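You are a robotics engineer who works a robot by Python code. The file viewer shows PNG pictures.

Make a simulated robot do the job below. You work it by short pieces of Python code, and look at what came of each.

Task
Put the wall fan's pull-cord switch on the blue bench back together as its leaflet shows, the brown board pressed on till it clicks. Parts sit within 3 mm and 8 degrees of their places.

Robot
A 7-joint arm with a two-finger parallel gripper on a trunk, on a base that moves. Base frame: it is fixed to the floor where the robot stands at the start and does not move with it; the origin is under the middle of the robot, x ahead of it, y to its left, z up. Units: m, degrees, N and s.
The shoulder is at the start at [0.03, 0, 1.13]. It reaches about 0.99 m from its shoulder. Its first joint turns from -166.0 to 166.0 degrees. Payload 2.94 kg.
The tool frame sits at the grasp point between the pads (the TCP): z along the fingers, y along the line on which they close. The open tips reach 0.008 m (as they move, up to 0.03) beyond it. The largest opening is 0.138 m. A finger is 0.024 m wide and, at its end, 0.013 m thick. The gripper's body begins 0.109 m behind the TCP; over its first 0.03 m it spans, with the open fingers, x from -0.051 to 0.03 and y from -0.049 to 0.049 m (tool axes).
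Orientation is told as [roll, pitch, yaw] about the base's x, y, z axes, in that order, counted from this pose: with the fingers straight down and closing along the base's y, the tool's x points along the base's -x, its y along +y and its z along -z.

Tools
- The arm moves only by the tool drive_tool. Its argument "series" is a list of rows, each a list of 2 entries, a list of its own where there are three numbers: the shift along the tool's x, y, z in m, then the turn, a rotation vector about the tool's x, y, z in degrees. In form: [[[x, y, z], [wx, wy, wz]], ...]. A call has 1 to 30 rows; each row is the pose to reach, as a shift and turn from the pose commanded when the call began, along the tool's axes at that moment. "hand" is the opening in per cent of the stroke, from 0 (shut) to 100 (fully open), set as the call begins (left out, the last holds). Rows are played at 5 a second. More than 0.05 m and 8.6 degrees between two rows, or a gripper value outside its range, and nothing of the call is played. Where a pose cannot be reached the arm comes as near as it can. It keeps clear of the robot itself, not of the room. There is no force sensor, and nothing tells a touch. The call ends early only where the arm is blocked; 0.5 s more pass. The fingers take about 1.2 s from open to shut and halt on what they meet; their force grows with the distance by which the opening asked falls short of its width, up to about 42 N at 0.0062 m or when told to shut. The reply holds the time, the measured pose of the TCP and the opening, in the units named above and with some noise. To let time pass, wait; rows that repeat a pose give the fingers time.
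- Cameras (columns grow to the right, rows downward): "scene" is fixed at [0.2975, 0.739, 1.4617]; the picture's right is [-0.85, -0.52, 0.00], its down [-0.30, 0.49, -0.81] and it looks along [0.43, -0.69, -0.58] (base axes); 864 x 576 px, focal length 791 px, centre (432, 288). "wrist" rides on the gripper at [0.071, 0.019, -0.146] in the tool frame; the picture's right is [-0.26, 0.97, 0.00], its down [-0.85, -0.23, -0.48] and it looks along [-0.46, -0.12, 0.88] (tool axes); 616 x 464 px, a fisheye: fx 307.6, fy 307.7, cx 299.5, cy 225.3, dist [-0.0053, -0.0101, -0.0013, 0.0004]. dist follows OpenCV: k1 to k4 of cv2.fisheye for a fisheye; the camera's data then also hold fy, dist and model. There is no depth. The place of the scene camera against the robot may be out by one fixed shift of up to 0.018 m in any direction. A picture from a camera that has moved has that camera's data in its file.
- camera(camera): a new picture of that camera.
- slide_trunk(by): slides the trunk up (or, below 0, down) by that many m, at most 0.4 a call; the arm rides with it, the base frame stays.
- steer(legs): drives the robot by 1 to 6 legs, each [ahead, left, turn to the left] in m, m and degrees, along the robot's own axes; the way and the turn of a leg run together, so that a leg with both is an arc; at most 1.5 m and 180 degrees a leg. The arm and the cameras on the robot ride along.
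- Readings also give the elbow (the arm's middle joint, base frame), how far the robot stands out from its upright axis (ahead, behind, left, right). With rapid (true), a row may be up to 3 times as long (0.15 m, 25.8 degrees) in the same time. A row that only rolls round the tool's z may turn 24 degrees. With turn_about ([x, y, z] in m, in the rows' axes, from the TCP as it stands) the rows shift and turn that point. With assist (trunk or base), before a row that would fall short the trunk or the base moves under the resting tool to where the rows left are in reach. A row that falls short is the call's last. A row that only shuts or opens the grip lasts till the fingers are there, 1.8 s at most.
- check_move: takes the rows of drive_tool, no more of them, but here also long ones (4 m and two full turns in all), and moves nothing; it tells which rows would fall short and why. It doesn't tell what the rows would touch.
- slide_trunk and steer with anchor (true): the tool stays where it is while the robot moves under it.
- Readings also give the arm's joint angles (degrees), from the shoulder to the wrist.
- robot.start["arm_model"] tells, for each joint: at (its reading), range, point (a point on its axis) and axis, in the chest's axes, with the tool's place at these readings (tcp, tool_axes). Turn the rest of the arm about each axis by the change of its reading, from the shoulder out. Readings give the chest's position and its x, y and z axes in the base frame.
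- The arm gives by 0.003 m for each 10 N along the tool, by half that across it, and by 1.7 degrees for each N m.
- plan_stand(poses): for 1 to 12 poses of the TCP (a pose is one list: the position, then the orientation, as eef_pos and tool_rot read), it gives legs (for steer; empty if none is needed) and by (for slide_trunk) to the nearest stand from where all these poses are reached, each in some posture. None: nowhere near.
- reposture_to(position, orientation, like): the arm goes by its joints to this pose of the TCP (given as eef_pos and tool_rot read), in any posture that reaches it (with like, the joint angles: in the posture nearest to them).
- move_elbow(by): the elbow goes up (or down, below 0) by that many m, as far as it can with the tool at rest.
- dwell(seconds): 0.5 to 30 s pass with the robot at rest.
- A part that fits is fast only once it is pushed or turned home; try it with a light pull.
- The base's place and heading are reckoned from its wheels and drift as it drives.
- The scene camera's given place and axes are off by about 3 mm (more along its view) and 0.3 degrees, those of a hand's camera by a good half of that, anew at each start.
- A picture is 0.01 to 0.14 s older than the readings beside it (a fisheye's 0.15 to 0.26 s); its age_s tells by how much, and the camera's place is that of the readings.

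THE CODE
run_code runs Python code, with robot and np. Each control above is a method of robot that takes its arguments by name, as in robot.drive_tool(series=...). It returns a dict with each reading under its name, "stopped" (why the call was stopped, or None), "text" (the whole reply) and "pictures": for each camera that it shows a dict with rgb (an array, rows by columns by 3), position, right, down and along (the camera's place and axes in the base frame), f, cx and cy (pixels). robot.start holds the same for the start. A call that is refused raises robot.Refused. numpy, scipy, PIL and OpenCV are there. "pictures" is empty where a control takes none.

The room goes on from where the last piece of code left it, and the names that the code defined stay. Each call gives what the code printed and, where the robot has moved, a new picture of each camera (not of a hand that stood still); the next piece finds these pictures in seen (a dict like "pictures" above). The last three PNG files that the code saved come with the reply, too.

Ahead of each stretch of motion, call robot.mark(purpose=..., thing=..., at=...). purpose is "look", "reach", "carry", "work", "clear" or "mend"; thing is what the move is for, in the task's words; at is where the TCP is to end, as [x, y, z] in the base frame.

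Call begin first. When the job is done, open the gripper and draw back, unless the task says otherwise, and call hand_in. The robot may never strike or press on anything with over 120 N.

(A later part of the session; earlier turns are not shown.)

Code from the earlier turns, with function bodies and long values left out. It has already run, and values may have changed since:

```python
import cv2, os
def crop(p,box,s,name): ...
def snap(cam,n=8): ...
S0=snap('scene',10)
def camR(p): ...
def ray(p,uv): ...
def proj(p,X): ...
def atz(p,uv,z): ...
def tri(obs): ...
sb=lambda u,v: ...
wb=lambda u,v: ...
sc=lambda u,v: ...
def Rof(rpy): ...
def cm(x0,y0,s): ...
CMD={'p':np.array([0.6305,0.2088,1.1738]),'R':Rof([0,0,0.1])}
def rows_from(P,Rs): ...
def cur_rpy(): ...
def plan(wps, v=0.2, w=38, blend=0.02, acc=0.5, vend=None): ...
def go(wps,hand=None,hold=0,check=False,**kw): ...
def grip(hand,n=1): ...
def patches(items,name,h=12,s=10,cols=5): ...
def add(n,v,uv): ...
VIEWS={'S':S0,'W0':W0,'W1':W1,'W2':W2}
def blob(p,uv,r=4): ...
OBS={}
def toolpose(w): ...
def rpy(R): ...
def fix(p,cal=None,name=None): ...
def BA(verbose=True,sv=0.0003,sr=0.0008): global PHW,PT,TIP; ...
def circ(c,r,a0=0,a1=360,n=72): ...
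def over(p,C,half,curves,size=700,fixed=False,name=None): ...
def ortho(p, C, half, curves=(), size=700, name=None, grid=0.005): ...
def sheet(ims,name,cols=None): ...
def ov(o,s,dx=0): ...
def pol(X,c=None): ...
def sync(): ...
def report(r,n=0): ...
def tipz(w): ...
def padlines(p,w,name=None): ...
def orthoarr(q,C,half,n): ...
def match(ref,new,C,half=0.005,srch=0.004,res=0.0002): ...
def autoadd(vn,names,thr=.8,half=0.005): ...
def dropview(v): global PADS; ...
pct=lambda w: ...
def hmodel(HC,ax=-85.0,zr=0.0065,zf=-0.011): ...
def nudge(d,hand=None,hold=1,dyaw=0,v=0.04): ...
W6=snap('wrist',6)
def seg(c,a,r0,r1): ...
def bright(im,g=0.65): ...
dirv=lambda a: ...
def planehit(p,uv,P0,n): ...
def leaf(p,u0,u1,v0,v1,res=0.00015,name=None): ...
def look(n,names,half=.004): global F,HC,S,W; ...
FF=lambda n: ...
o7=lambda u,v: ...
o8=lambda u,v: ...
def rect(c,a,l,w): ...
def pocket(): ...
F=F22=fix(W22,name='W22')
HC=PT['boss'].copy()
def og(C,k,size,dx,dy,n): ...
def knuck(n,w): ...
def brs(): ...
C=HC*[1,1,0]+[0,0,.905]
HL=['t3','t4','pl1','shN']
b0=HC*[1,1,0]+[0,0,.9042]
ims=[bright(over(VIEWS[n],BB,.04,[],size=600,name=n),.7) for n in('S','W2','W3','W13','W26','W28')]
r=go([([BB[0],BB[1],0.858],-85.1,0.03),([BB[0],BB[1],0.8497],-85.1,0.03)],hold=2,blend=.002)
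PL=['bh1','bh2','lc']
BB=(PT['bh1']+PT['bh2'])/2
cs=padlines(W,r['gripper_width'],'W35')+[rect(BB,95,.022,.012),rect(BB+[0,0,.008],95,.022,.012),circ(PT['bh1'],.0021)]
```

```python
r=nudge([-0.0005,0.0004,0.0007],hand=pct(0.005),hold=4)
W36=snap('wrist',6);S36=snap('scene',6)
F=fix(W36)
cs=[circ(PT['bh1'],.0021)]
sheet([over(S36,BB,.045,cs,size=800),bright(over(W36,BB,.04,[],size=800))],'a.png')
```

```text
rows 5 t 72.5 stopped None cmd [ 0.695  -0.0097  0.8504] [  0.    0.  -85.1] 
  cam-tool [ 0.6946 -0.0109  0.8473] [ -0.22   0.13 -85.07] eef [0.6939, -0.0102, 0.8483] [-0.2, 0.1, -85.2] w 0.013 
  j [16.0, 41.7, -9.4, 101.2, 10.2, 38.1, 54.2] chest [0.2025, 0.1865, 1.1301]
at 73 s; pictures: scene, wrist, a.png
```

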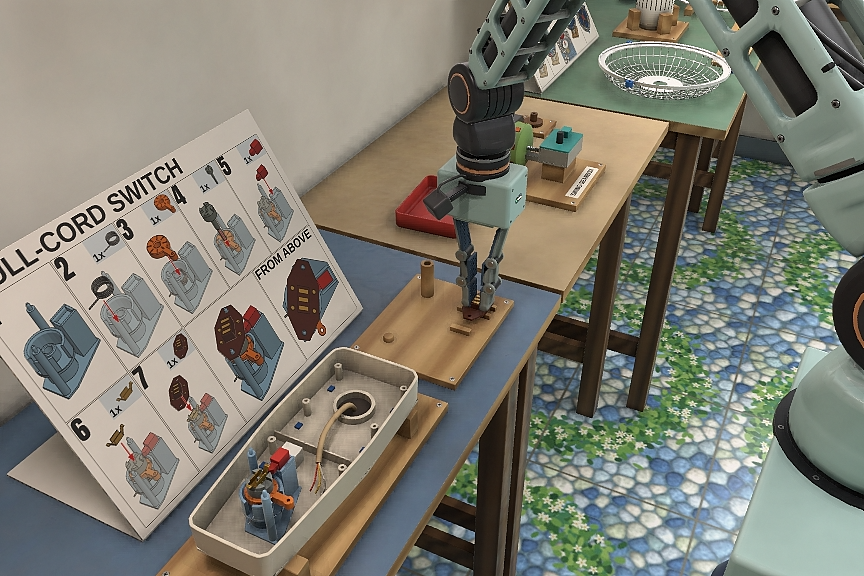

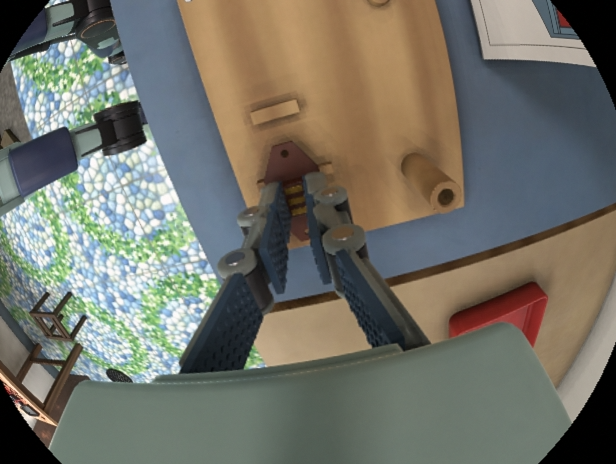

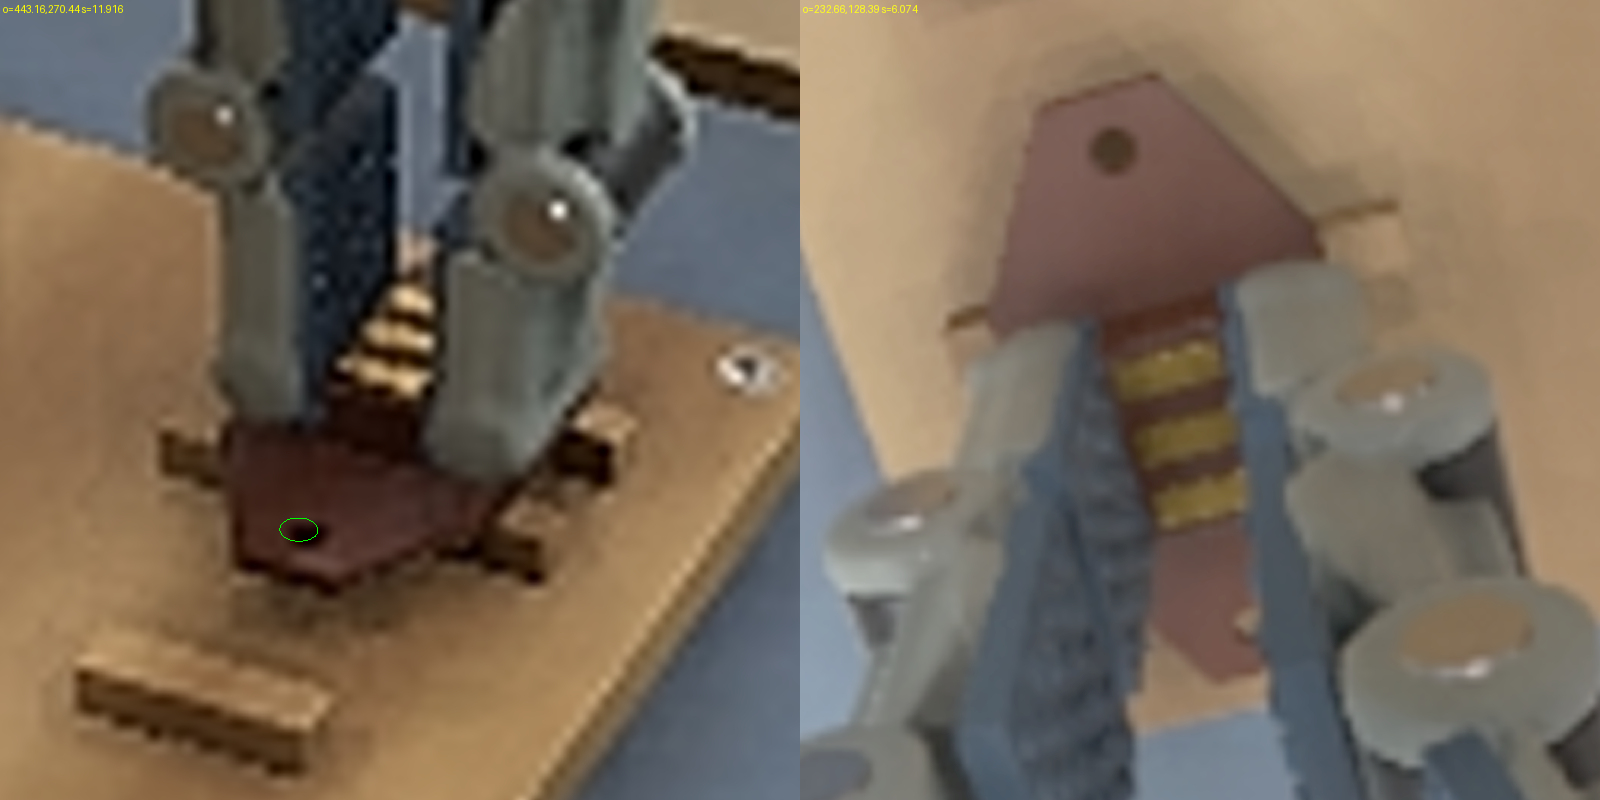

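```python
def intool(F,uv,z):
    d=F['tR'].T@ray(F,uv);o=F['tR'].T@(F['position']-F['tp']);return o+d*(z-o[2])/d[2]
m=ov((232.66,128.39),6.074,800)
h1_t=intool(F,m(1113,151),0.0278);h2_t=intool(F,m(1253,627),0.0278);print(h1_t,h2_t)
bd_t=np.array([h1_t[0]-0.027,h1_t[1]/2,0.0278]);print(bd_t)
CMD['p']=np.array([0.6946,-0.0103,0.8492])
pc=(PT['shN']+PT['shF'])/2;print(pc,pol(PT['shN'],PT['shF']))
t1=pc-Rof([0,0,-35])@bd_t
robot.mark(purpose="carry",thing="brown board",at=[float(t1[0]),float(t1[1]),0.937])
r=go([([CMD['p'][0],CMD['p'][1],0.905],-85.1,0.15),([0.693,0.10,0.965],-74),([t1[0],t1[1],0.978],-35),([t1[0],t1[1],0.950],-35,0.06)],blend=0.02,hold=2,v=0.22)
HL=['t3','t4','pl1','pl2','b1','b2','b3','t1','t2']
look('W37',HL)
def brd():
    b=F['tp']+F['tR']@bd_t;a=rpy(F['tR'])[2]+180;pc=(PT['shN']+PT['shF'])/2
    h1=F['tp']+F['tR']@h1_t;print('board',b,a,'err',(b-pc)[:2]*1e3,'hole err',(h1-PT['shN'])*1e3)
    return [circ(h1,.0021),circ(2*b-h1,.0021),circ(PT['shN'],.004),circ(PT['shF'],.004),np.array([PT['shN'],PT['shN']+[0,0,.0065]])]
cs=brd();C=HC*[1,1,0]+[0,0,.91]
sheet([bright(over(S,C,.05,cs,size=1000)),bright(over(W,C,.045,cs,size=1000,name='W37'),.6)],'a.png')
```

```text
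[ 0.0272 -0.0003  0.0278] [-0.0267 -0.0006  0.0278]
[ 0.0002 -0.0001  0.0278]
[0.6864 0.4173 0.9069] r=53.4 a=145.0 X=[0.6645 0.4326 0.9068]
rows 17 t 76.1 stopped None cmd [0.6867 0.4173 0.95  ] [  0.   0. -35.] 
  cam-tool [0.6862 0.4163 0.9511] [  0.07   0.23 -35.18] eef [0.6865, 0.4169, 0.9517] [0.1, 0.3, -35.3] w 0.013 
  j [-22.0, 31.6, 6.1, 98.0, -3.8, 50.7, 64.9] chest [0.2024, 0.1865, 1.13]
t3 W6 0.8 [-0.2  0.1]; t4 W11 0.9 [-0.3 -0.2]; pl1 W6 0.96 [-0.3  0.2]; pl2 W6 0.85 [-0.6 -3.5]; b1 W3 0.42 [ 0.6 -1.2]; b2 W2 0.62 [-0.2  0.2]; b3 W6 0.34 [-1.  -0.8]; t1 W21 0.28 [-3.6 -3.6]; t2 W3 0.35 [ 0.6 -1.2]; 
cost 73.79444162537357 410 scene [ 0.0046  0.005  -0.0073  0.0029  0.0012 -0.001 ] wrist [-0.0015  0.0015 -0.0001 -0.0023 -0.0019 -0.0007] sd [0.0003 0.0003 0.0017 0.0015 0.0013 0.001 ] pad [0.0116 0.0001] {'22': np.float64(0.027416775667592225), '36': np.float64(0.02749333913020289), 'o': np.float64(0.005324688391365339)} [0.0018 0.0018 0.0017]
tool [0.6864 0.4166 0.9506] [  0.0666   0.2141 -35.1758] HC [0.6866 0.4171 0.8791]
board [0.6861 0.4167 0.9228] 144.82420330742025 err [-0.3036 -0.5833] hole err [-0.5519 -0.43   16.0897]
at 76 s; pictures: scene, wrist, a.png
```

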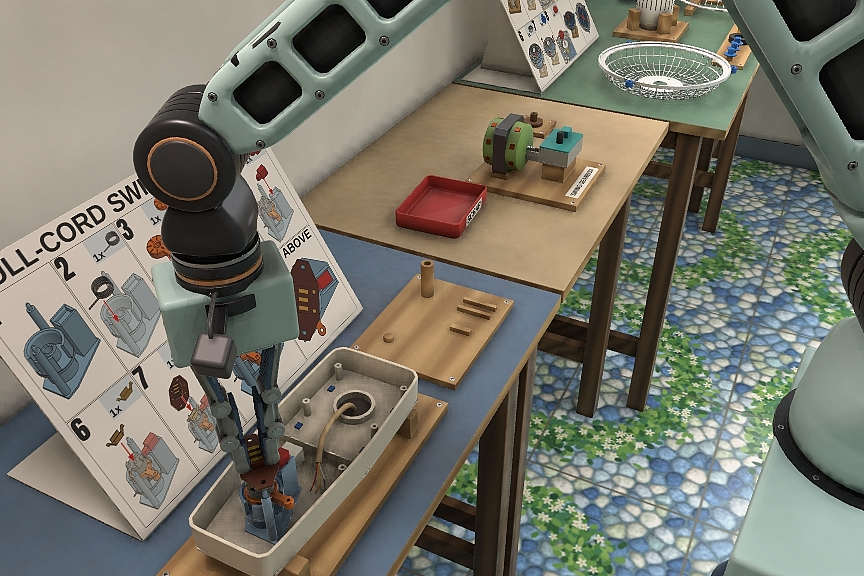

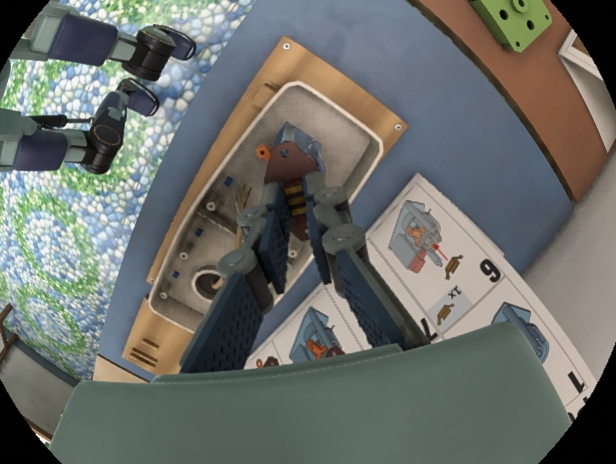

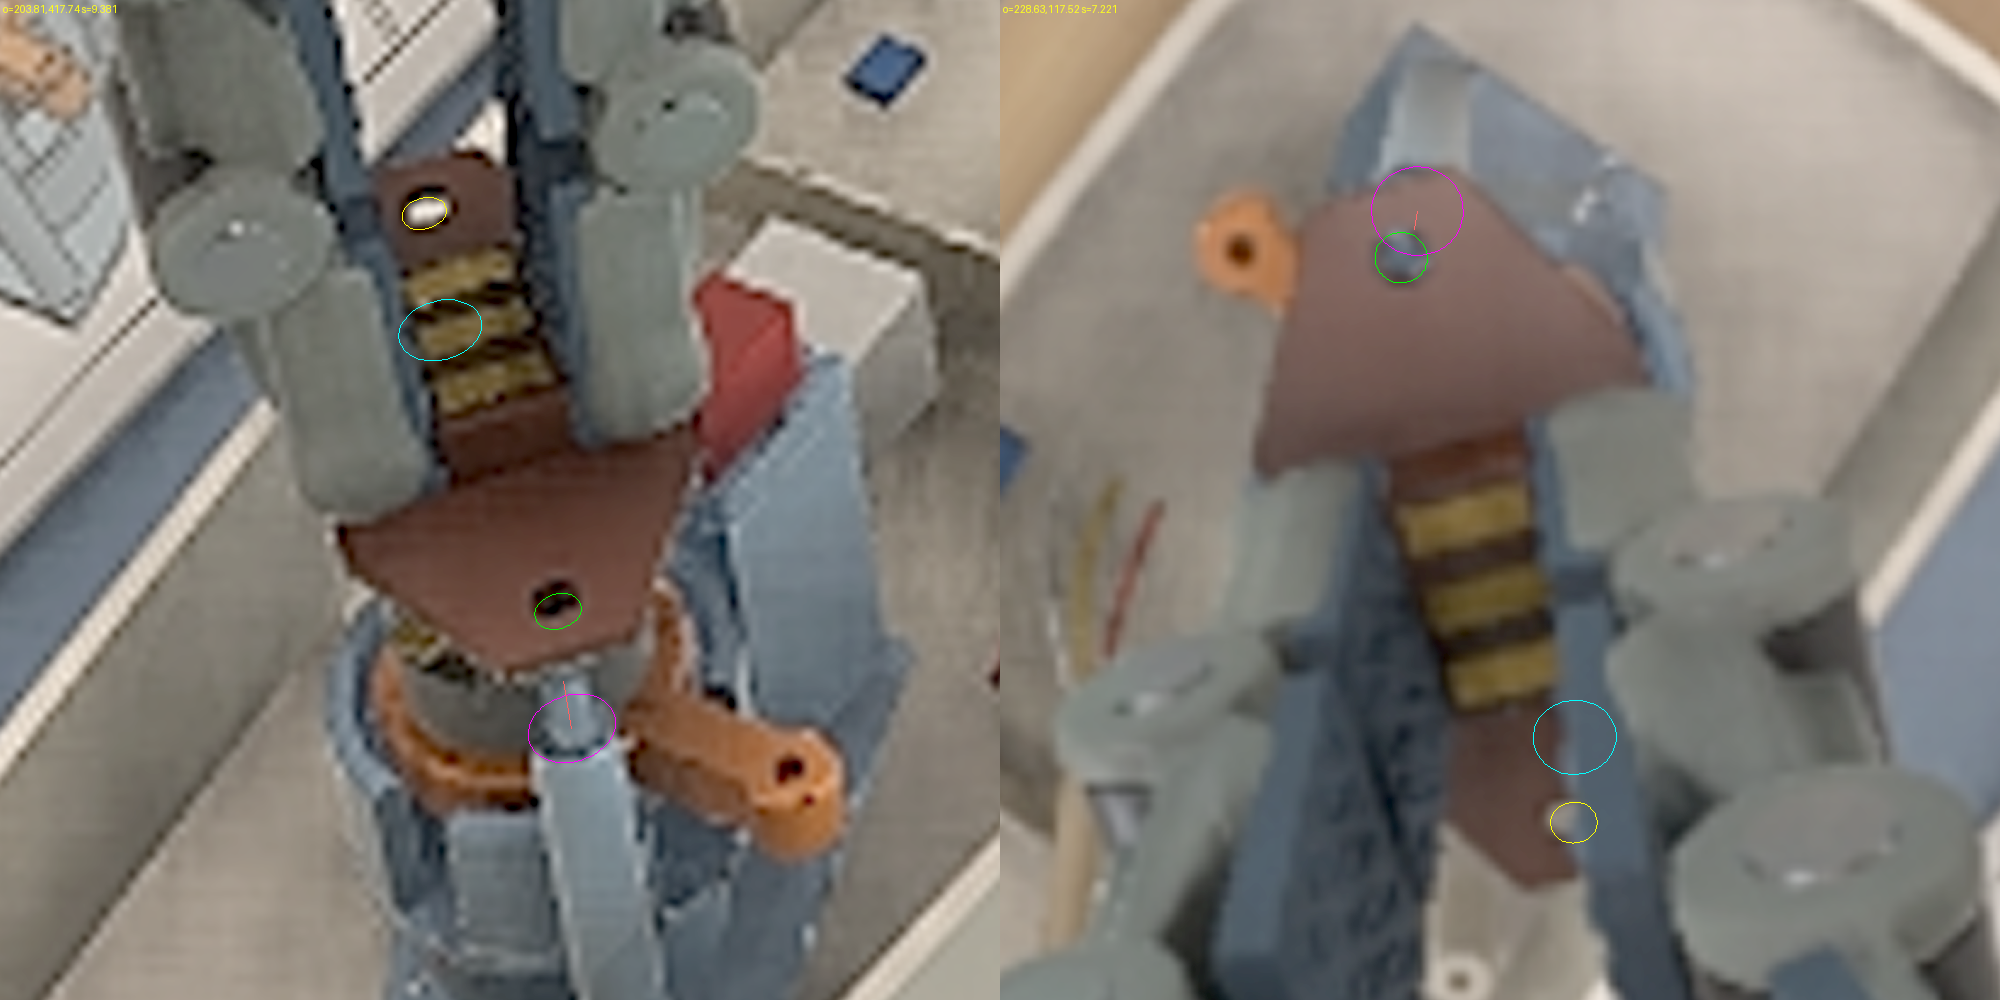

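```python
OBS['pl2'].pop('W37');add('pl2','W37',ov((228.63,117.52),7.221,1000)(1415,22))
BA(False,sv=0.001,sr=0.0015);F=F37=fix(W37,name='W37');FS=fix(S0);HC=PT['boss'].copy()
print(F['tp'],rpy(F['tR']));cs=brd()
ms=ov((203.81,417.74),9.381);mw=ov((228.63,117.52),7.221,1000)
for a,b,n in [(ms(555,602),mw(1400,256),'shN'),(ms(428,208),mw(1570,821),'shF')]:
    X,e=tri([(FS,a),(F,b)]);print(X,e,(X-PT[n])*1e3,F['tR'].T@(X-F['tp']))
pin=lambda n:[circ(PT[n],.004),circ(PT[n]+[0,0,.004],.0017),circ(PT[n]+[0,0,.0065],.0005)]
sheet([bright(over(S34,PT['shN'],.012,pin('shN'),size=450)),bright(over(S34,PT['shF'],.012,pin('shF'),size=450)),bright(over(W22,PT['shN'],.012,pin('shN'),size=450,name='W22')),bright(over(W22,PT['shF'],.012,pin('shF'),size=450,name='W22')),
 bright(over(W6,PT['shN'],.012,pin('shN'),size=450,name='W6')),bright(over(W19,PT['shN'],.012,pin('shN'),size=450,name='W19')),bright(over(W24,PT['shN'],.012,pin('shN'),size=450,name='W24')),bright(over(W24,PT['shF'],.012,pin('shF'),size=450,name='W24'))],'a.png',4)
```

```text
cost 65.01030375418847 410 scene [ 0.0047  0.0051 -0.0074  0.0029  0.0011 -0.0012] wrist [-0.0015  0.0014 -0.0001 -0.0024 -0.002  -0.0007] sd [0.0003 0.0003 0.0017 0.0015 0.0013 0.001 ] pad [0.0116 0.0001] {'22': np.float64(0.027402777788208963), '36': np.float64(0.02750062021564661), 'o': np.float64(0.005330093460265315)} [0.0018 0.0018 0.0017]
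[0.6864 0.4163 0.9511] [  0.0747   0.2226 -35.1851]
board [0.6861 0.4164 0.9233] 144.8149318624673 err [-0.3412 -0.8896] hole err [-0.5833 -0.7528 16.5496]
[0.6637 0.4324 0.9247] [array([ 0.2, -0.1]), array([ 0.3, -0.1])] [-0.8419 -0.2477 17.8348] [ 0.0277 -0.      0.0265]
[0.7076 0.4012 0.9237] [array([ 0.1, -0. ]), array([ 0.1, -0. ])] [-0.6853 -0.8306 16.7495] [-0.0262 -0.0002  0.0272]
at 76 s; pictures: a.png
```

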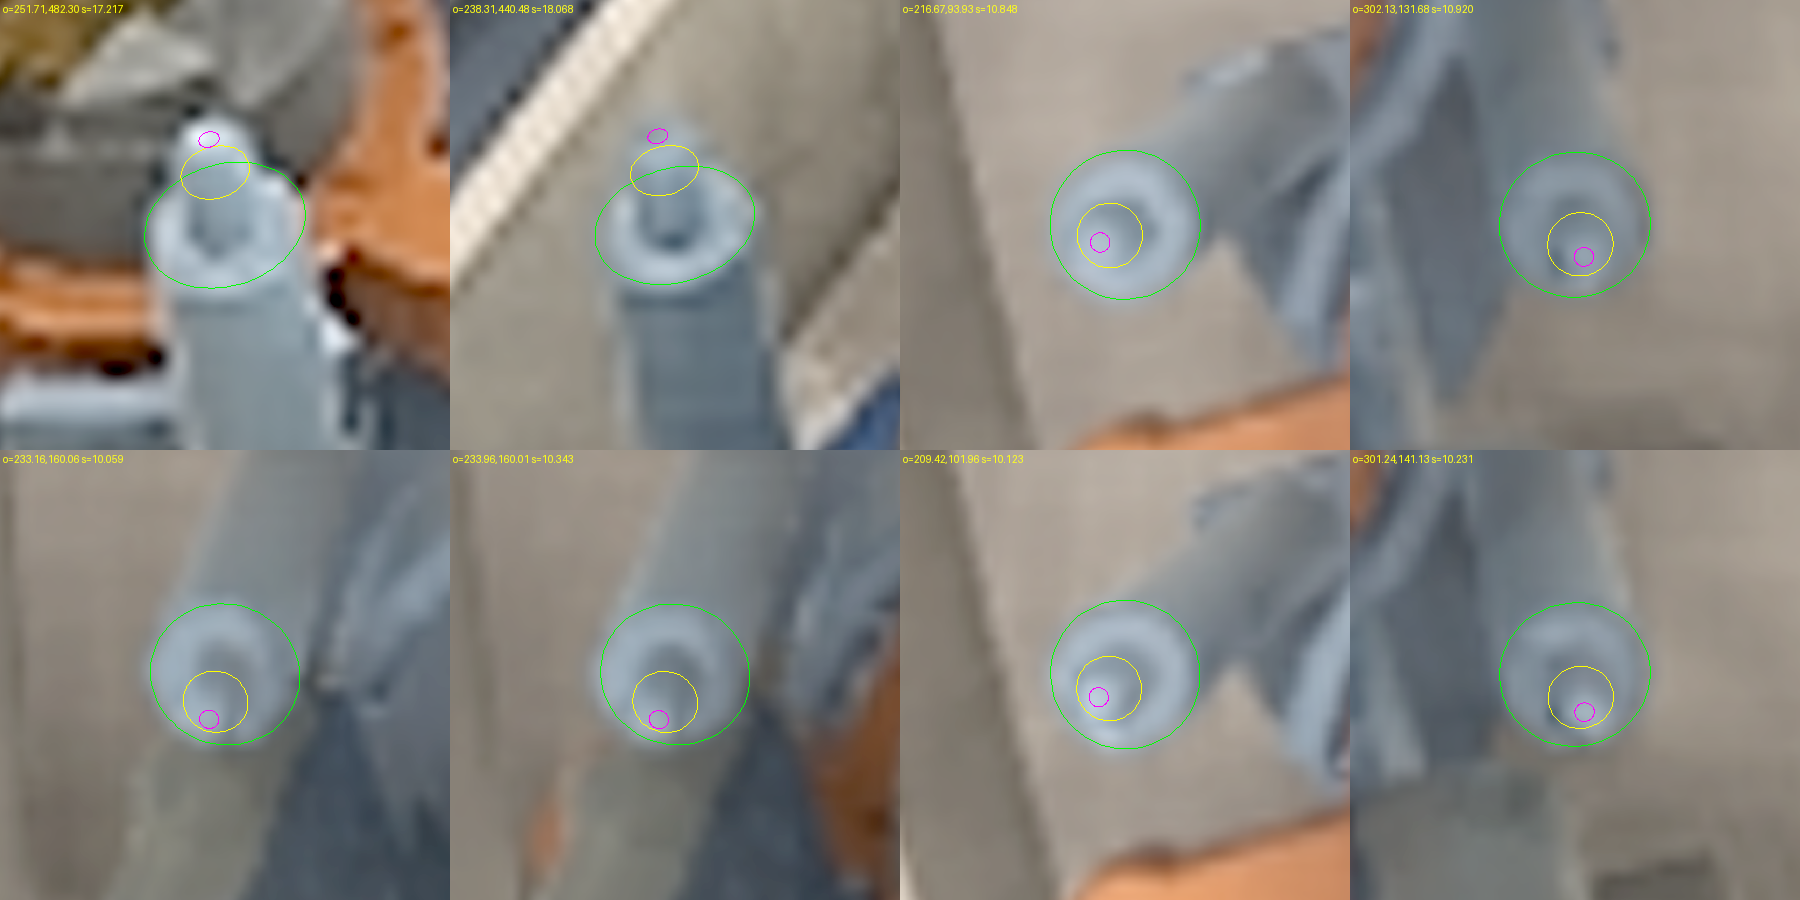

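```python
h1_t=np.array([0.0275,-0.0002,0.0270]);bd_t=np.array([0.0005,-0.0002,0.0270])
CMD['p']=F['tp'].copy()
t1=F['tp']+[0.00055,0.00065,0]
r=go([([t1[0],t1[1],0.948],-35,0.015),([t1[0],t1[1],0.9432],-35,0.015)],hold=2,blend=.001)
HL=['t3','t4','pl1']
look('W38',HL)
cs=brd()
sheet([bright(over(S,C,.045,cs,size=1000)),bright(over(W,PT['shN'],.02,cs,size=1000,name='W38'),.6)],'a.png')
```

```text
rows 5 t 77.2 stopped None cmd [0.687  0.4169 0.9432] [  0.   0. -35.] 
  cam-tool [0.6865 0.4171 0.9426] [  0.05   0.36 -35.19] eef [0.6884, 0.4167, 0.9428] [0.0, 0.3, -35.3] w 0.013 
  j [-22.2, 32.6, 6.0, 97.9, -3.8, 49.8, 65.0] chest [0.2024, 0.1864, 1.13]
t3 W6 0.92 [-1.4  0.2]; t4 W11 0.87 [-1.5 -0. ]; pl1 W6 0.96 [-1.1 -0. ]; 
cost 66.16252044726167 416 scene [ 0.0046  0.005  -0.0074  0.0028  0.0011 -0.0011] wrist [-0.0015  0.0015 -0.0001 -0.0023 -0.002  -0.0008] sd [0.0003 0.0003 0.0017 0.0015 0.0013 0.001 ] pad [0.0116 0.0001] {'22': np.float64(0.027337451074528344), '36': np.float64(0.02742257519482927), 'o': np.float64(0.005266166085712477)} [0.0018 0.0018 0.0017]
tool [0.6876 0.417  0.9424] [  0.0584   0.3396 -35.1965] HC [0.6865 0.4171 0.8791]
board [0.687  0.4173 0.9154] 144.80345113441976 err [ 0.5842 -0.0047] hole err [0.4296 0.2408 8.663 ]
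at 77 s; pictures: scene, wrist, a.png
```

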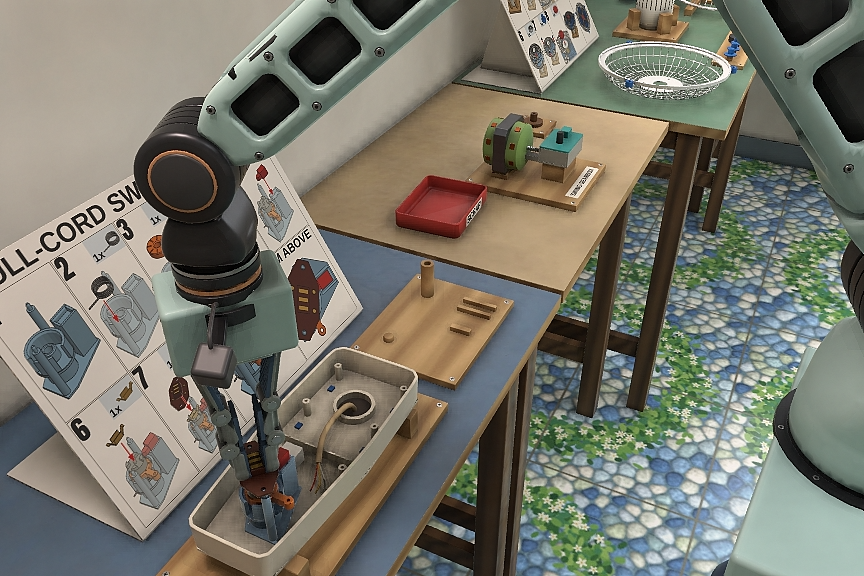

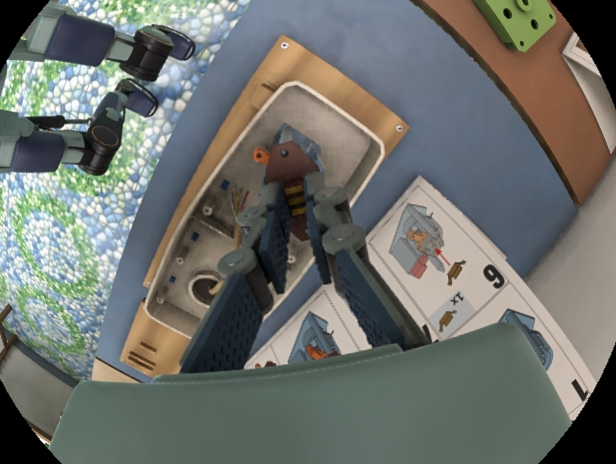

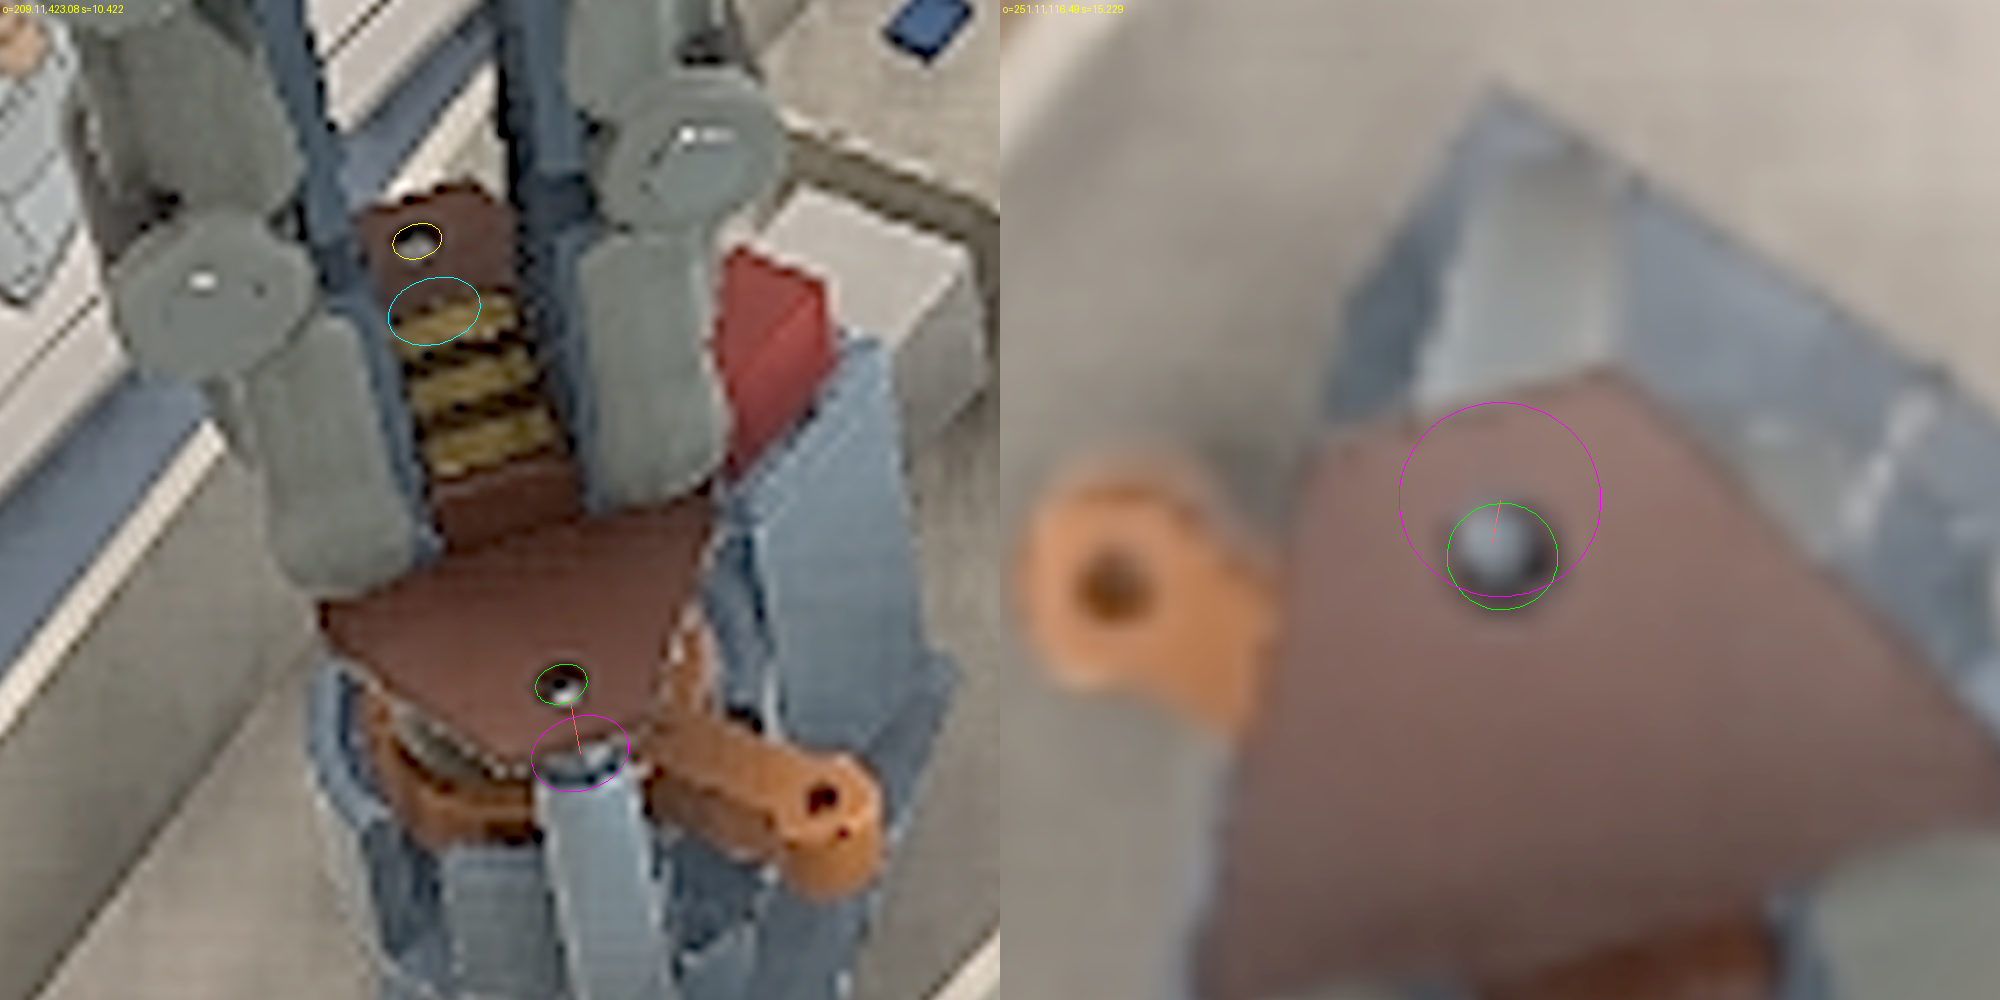

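```python
CMD['p']=F['tp'].copy()
t1=F['tp']+[-0.0005,-0.0001,0]
robot.mark(purpose="work",thing="brown board",at=[float(t1[0]),float(t1[1]),0.9363])
r=go([([t1[0],t1[1],0.9415],-35,0.01),([t1[0],t1[1],0.9335],-35,0.012)],hold=2,blend=.0005)
look('W39',HL)
cs=brd()
sheet([bright(over(S,C,.045,cs[:2],size=1000)),bright(over(W,PT['shN'],.02,cs,size=1000,name='W39'),.6)],'a.png')
```

```text
rows 6 t 78.5 stopped None cmd [0.6871 0.4169 0.9335] [  0.   0. -35.] 
  cam-tool [0.6876 0.4177 0.9367] [  0.01   0.26 -35.23] eef [0.6879, 0.4166, 0.9359] [0.1, 0.3, -35.3] w 0.013 
  j [-22.3, 33.2, 5.9, 98.2, -3.9, 49.0, 65.1] chest [0.2018, 0.187, 1.1294]
t3 W6 0.84 [0.8 0.7]; t4 W11 0.88 [0.4 0.4]; pl1 W6 0.94 [1.1 0.4]; 
cost 67.039941229906 422 scene [ 0.0047  0.0051 -0.0074  0.0028  0.0011 -0.0012] wrist [-0.0015  0.0015 -0.0001 -0.0022 -0.002  -0.0007] sd [0.0003 0.0003 0.0017 0.0015 0.0013 0.001 ] pad [0.0116 0.0001] {'22': np.float64(0.027381429676794956), '36': np.float64(0.02747321950084249), 'o': np.float64(0.005304138082797773)} [0.0018 0.0018 0.0017]
tool [0.6868 0.4173 0.9365] [  0.0023   0.2628 -35.2279] HC [0.6865 0.4172 0.8791]
board [0.6862 0.4175 0.9095] 144.7720822644752 err [-0.2019  0.138 ] hole err [-0.3547  0.4006  2.7389]
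at 79 s; pictures: scene, wrist, a.png
```

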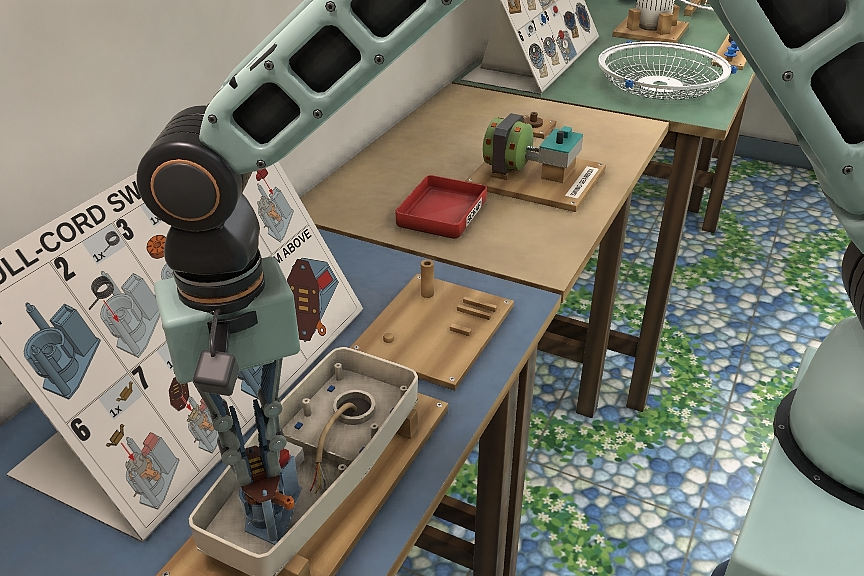

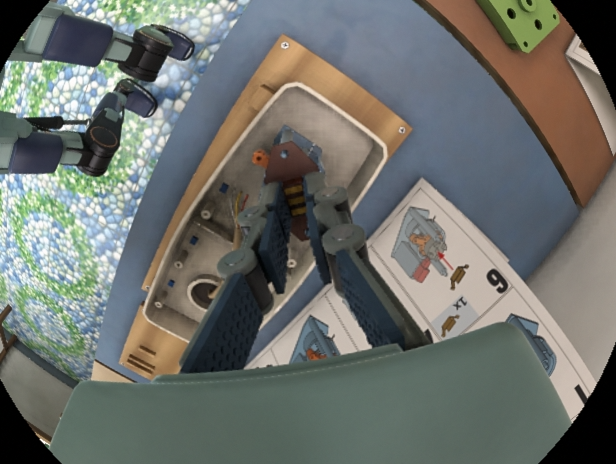

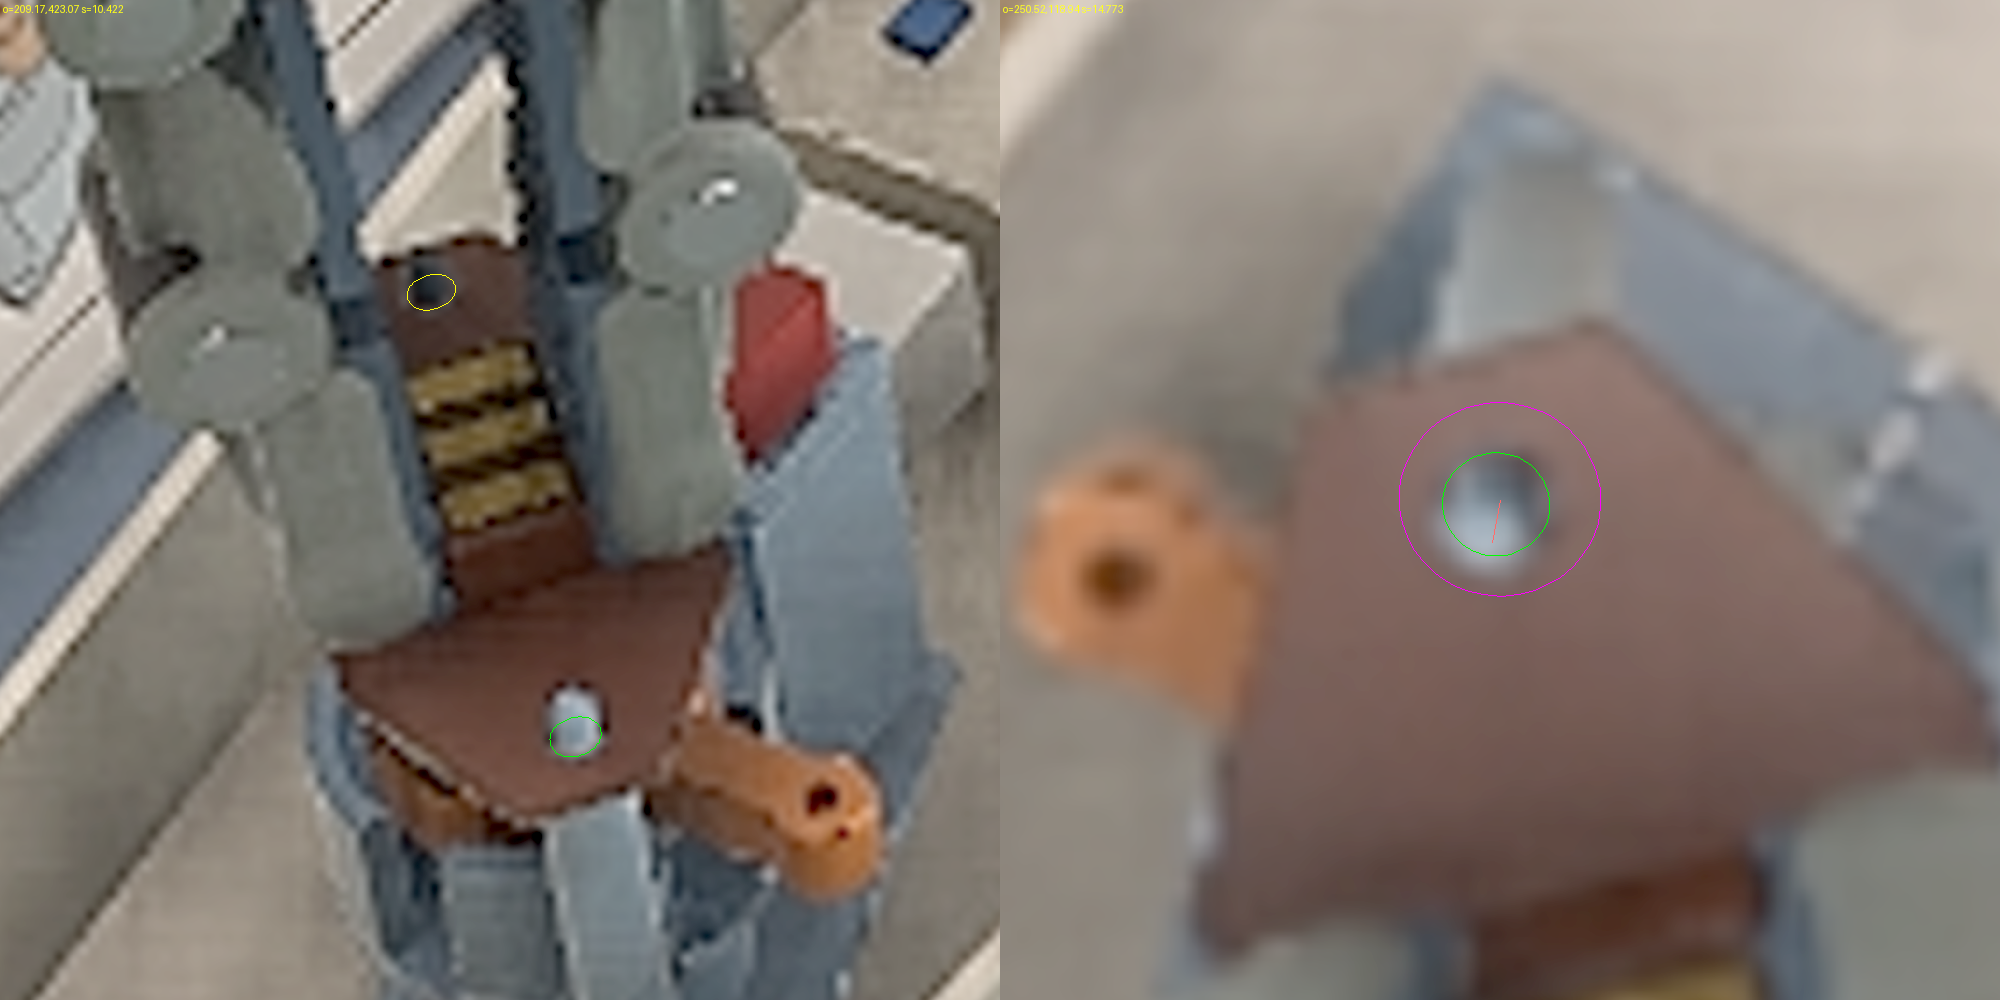

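```python
r=go([([t1[0],t1[1],0.9283],-35,0.012)],hold=2)
look('W40',HL)
cs=brd()
def shift(A,B,box):
    x0,y0,x1,y1=box;a=cv2.cvtColor(A['rgb'][y0:y1,x0:x1],cv2.COLOR_RGB2GRAY).astype(np.float32);b=cv2.cvtColor(B['rgb'][y0:y1,x0:x1],cv2.COLOR_RGB2GRAY).astype(np.float32)
    M=np.eye(2,3,dtype=np.float32);cc,M=cv2.findTransformECC(a,b,M,cv2.MOTION_TRANSLATION,(3,100,1e-6),None,3);return M[:,2],round(cc,3)
print('strips',shift(S39,S40,(249,455,263,475)),'knuckle',shift(S39,S40,(220,445,243,470)),'eye',shift(S39,S40,(282,492,298,512)))
sheet([bright(over(S,C,.045,cs[:2],size=1000)),bright(over(W,PT['shN'],.02,cs,size=1000,name='W40'),.6)],'a.png')
```

```text
rows 5 t 79.6 stopped None cmd [0.6871 0.4169 0.9283] [  0.   0. -35.] 
  cam-tool [0.6876 0.4176 0.9367] [  0.1    0.29 -35.22] eef [0.6879, 0.4165, 0.9359] [0.1, 0.3, -35.3] w 0.013 
  j [-22.2, 33.3, 6.0, 98.1, -3.8, 48.9, 65.0] chest [0.2013, 0.1851, 1.13]
t3 W39 0.97 [0.8 0.5]; t4 W11 0.89 [0.4 0.4]; pl1 W6 0.95 [1.  0.4]; 
cost 67.83480852880689 428 scene [ 0.0048  0.0052 -0.0074  0.0028  0.0012 -0.0013] wrist [-0.0015  0.0015 -0.0001 -0.0022 -0.0019 -0.0006] sd [0.0003 0.0003 0.0017 0.0015 0.0013 0.001 ] pad [0.0116 0.0001] {'22': np.float64(0.02741943853395726), '36': np.float64(0.027517041906134), 'o': np.float64(0.005336414565306327)} [0.0018 0.0018 0.0017]
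tool [0.6868 0.4172 0.9365] [  0.0876   0.2841 -35.211 ] HC [0.6866 0.4172 0.8791]
board [0.6862 0.4175 0.9095] 144.78899665182388 err [-0.198   0.0943] hole err [-0.3611  0.3546  2.7972]
strips (array([ 0.1335, -0.0603], dtype=float32), 0.989) knuckle (array([ 0.0285, -0.0508], dtype=float32), 0.995) eye (array([-0.0002, -0.0141], dtype=float32), 0.993)
at 80 s; pictures: scene, wrist, a.png
```

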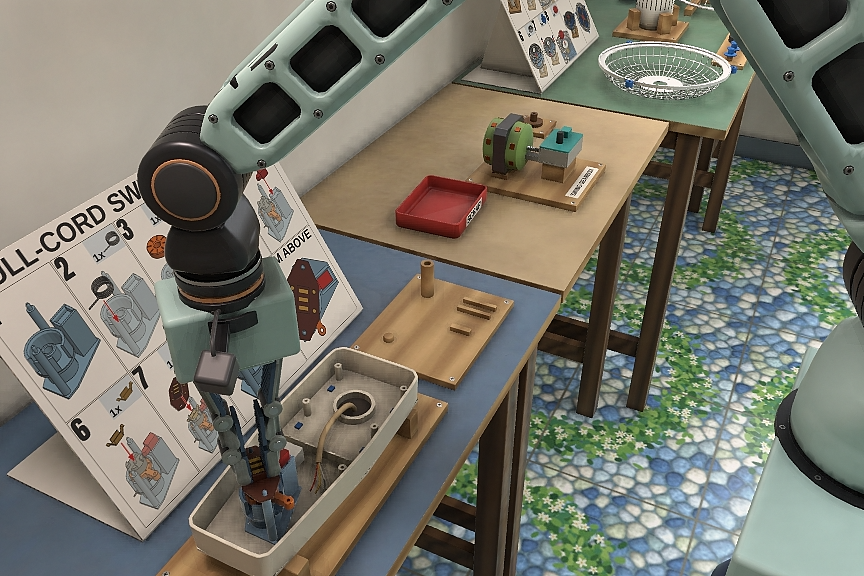

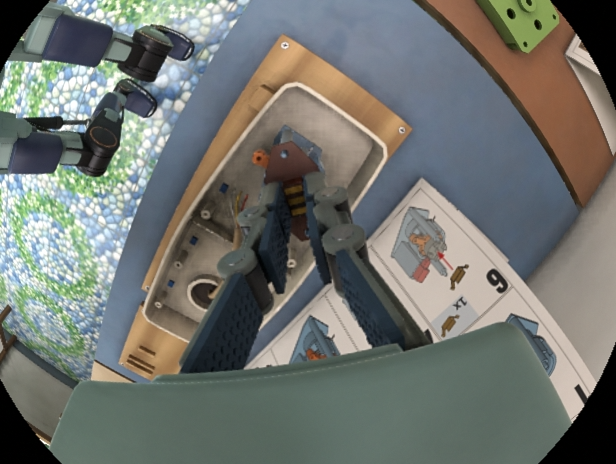

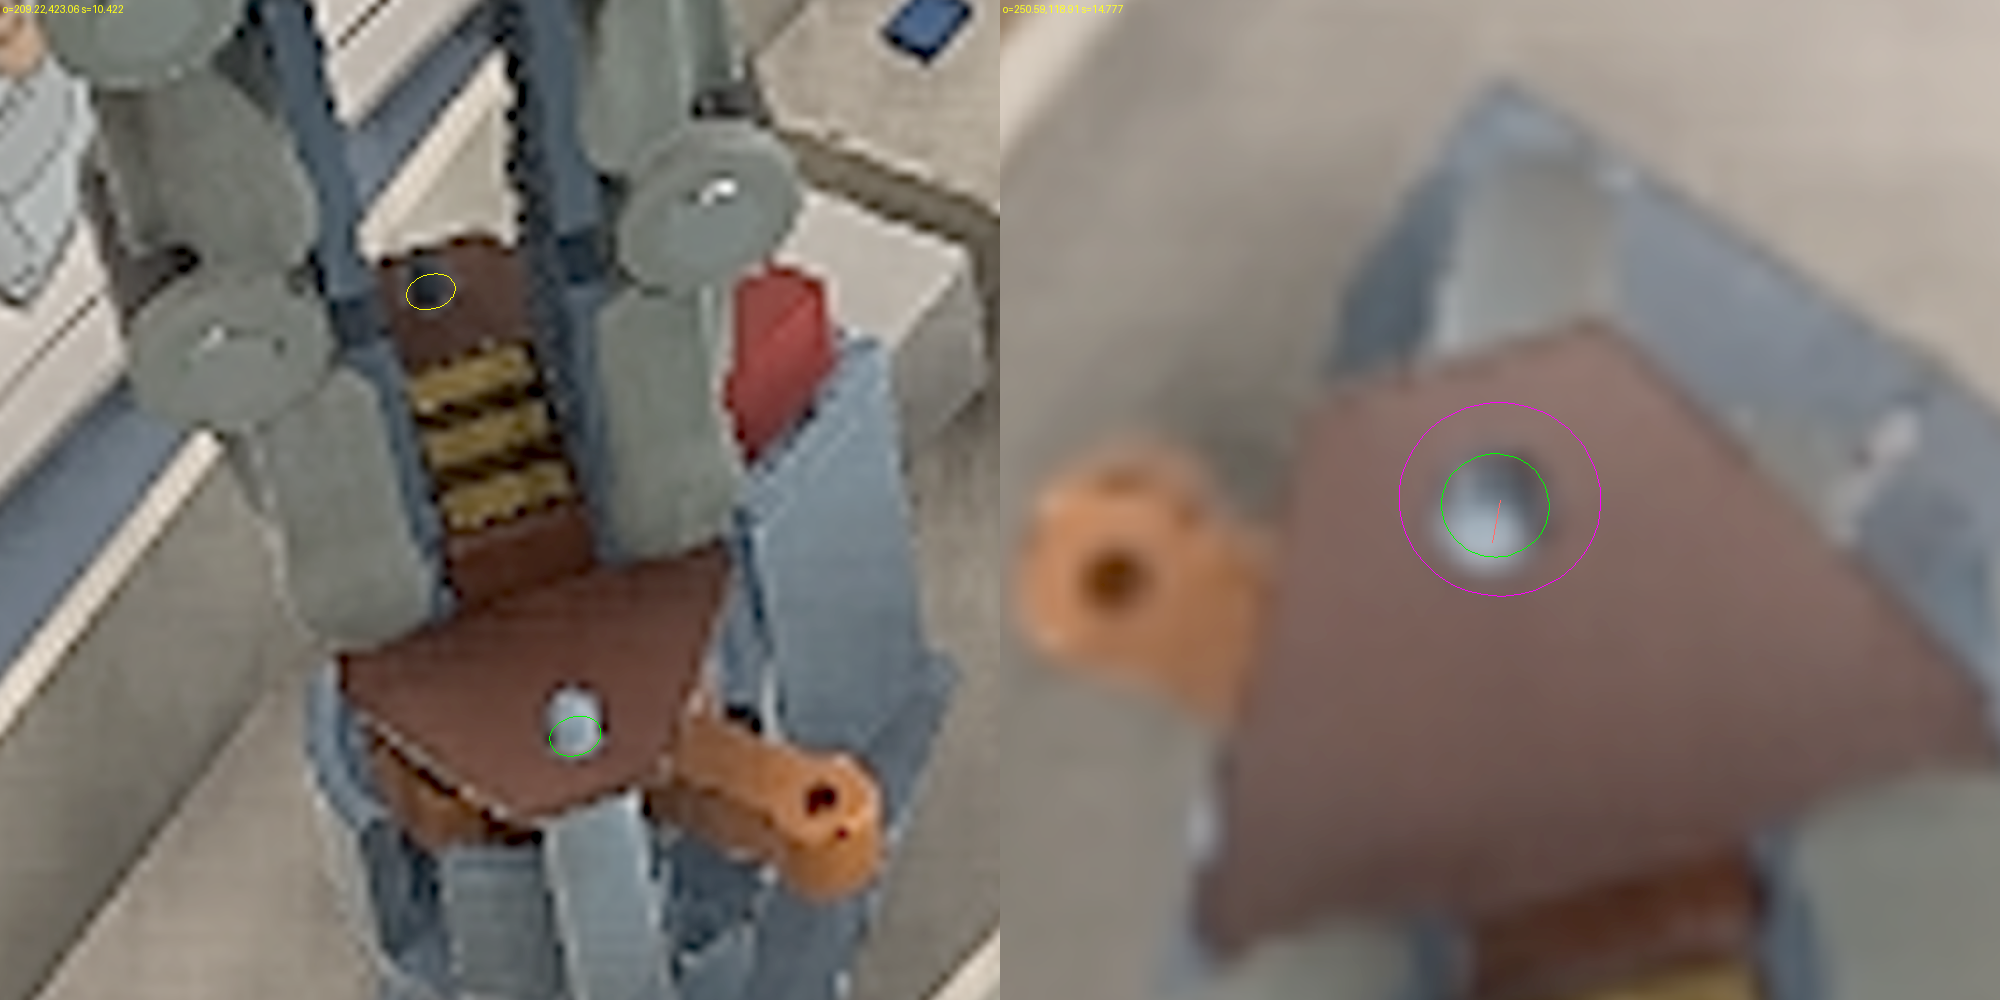

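```python
r=go([([t1[0],t1[1],0.9388],-35,0.02)],hold=2)
look('W41',HL)
cs=brd()
print('strips',shift(S40,S41,(249,455,263,475)),'knuckle',shift(S40,S41,(220,445,243,470)),'eye',shift(S40,S41,(282,492,298,512)))
sheet([bright(over(S,C,.045,cs[:2],size=1000)),bright(over(W,PT['shN'],.02,cs,size=1000,name='W41'),.6)],'a.png')
```

```text
rows 5 t 80.7 stopped None cmd [0.6871 0.4169 0.9388] [  0.   0. -35.] 
  cam-tool [0.6882 0.4173 0.9399] [ -0.06   0.24 -35.22] eef [0.6868, 0.4182, 0.94] [-0.1, 0.3, -35.2] w 0.013 
  j [-22.2, 32.9, 6.0, 98.0, -3.8, 49.5, 64.9] chest [0.203, 0.1871, 1.1298]
t3 W39 0.91 [0.6 0.1]; t4 W11 0.88 [ 1.4 -0. ]; pl1 W6 0.95 [ 0.9 -0.3]; 
cost 68.56489404533491 434 scene [ 0.0049  0.0052 -0.0074  0.0028  0.0012 -0.0014] wrist [-0.0015  0.0015 -0.0001 -0.0022 -0.0018 -0.0006] sd [0.0003 0.0003 0.0017 0.0015 0.0013 0.001 ] pad [0.0116 0.0001] {'22': np.float64(0.02745289785991641), '36': np.float64(0.0275552360762617), 'o': np.float64(0.005366514022856941)} [0.0018 0.0018 0.0017]
tool [0.6876 0.4172 0.9394] [ -0.0701   0.244  -35.2099] HC [0.6866 0.4172 0.8792]
board [0.6869 0.4174 0.9124] 144.79012445459767 err [0.4779 0.0239] hole err [0.3107 0.2849 5.5962]
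Traceback (most recent call last):
  File "code70", line 4, in <module>
    print('strips',shift(S40,S41,(249,455,263,475)),'knuckle',shift(S40,S41,(220,445,243,470)),'eye',shift(S40,S41,(282,492,298,512)))
                   ~~~~~^^^^^^^^^^^^^^^^^^^^^^^^^^^
  File "code69", line 6, in shift
    M=np.eye(2,3,dtype=np.float32);cc,M=cv2.findTransformECC(a,b,M,cv2.MOTION_TRANSLATION,(3,100,1e-6),None,3);return M[:,2],round(cc,3)
                                        ~~~~~~~~~~~~~~~~~~~~^^^^^^^^^^^^^^^^^^^^^^^^^^^^^^^^^^^^^^^^^^^^^^^^^^
cv2.error: OpenCV(4.12.0) /io/opencv/modules/video/src/ecc.cpp:589: error: (-7:Iterations do not converge) The algorithm stopped before its convergence. The correlation is going to be minimized. Images may be uncorrelated or non-overlapped in function 'findTransformECC'
at 81 s; pictures: scene, wrist
```

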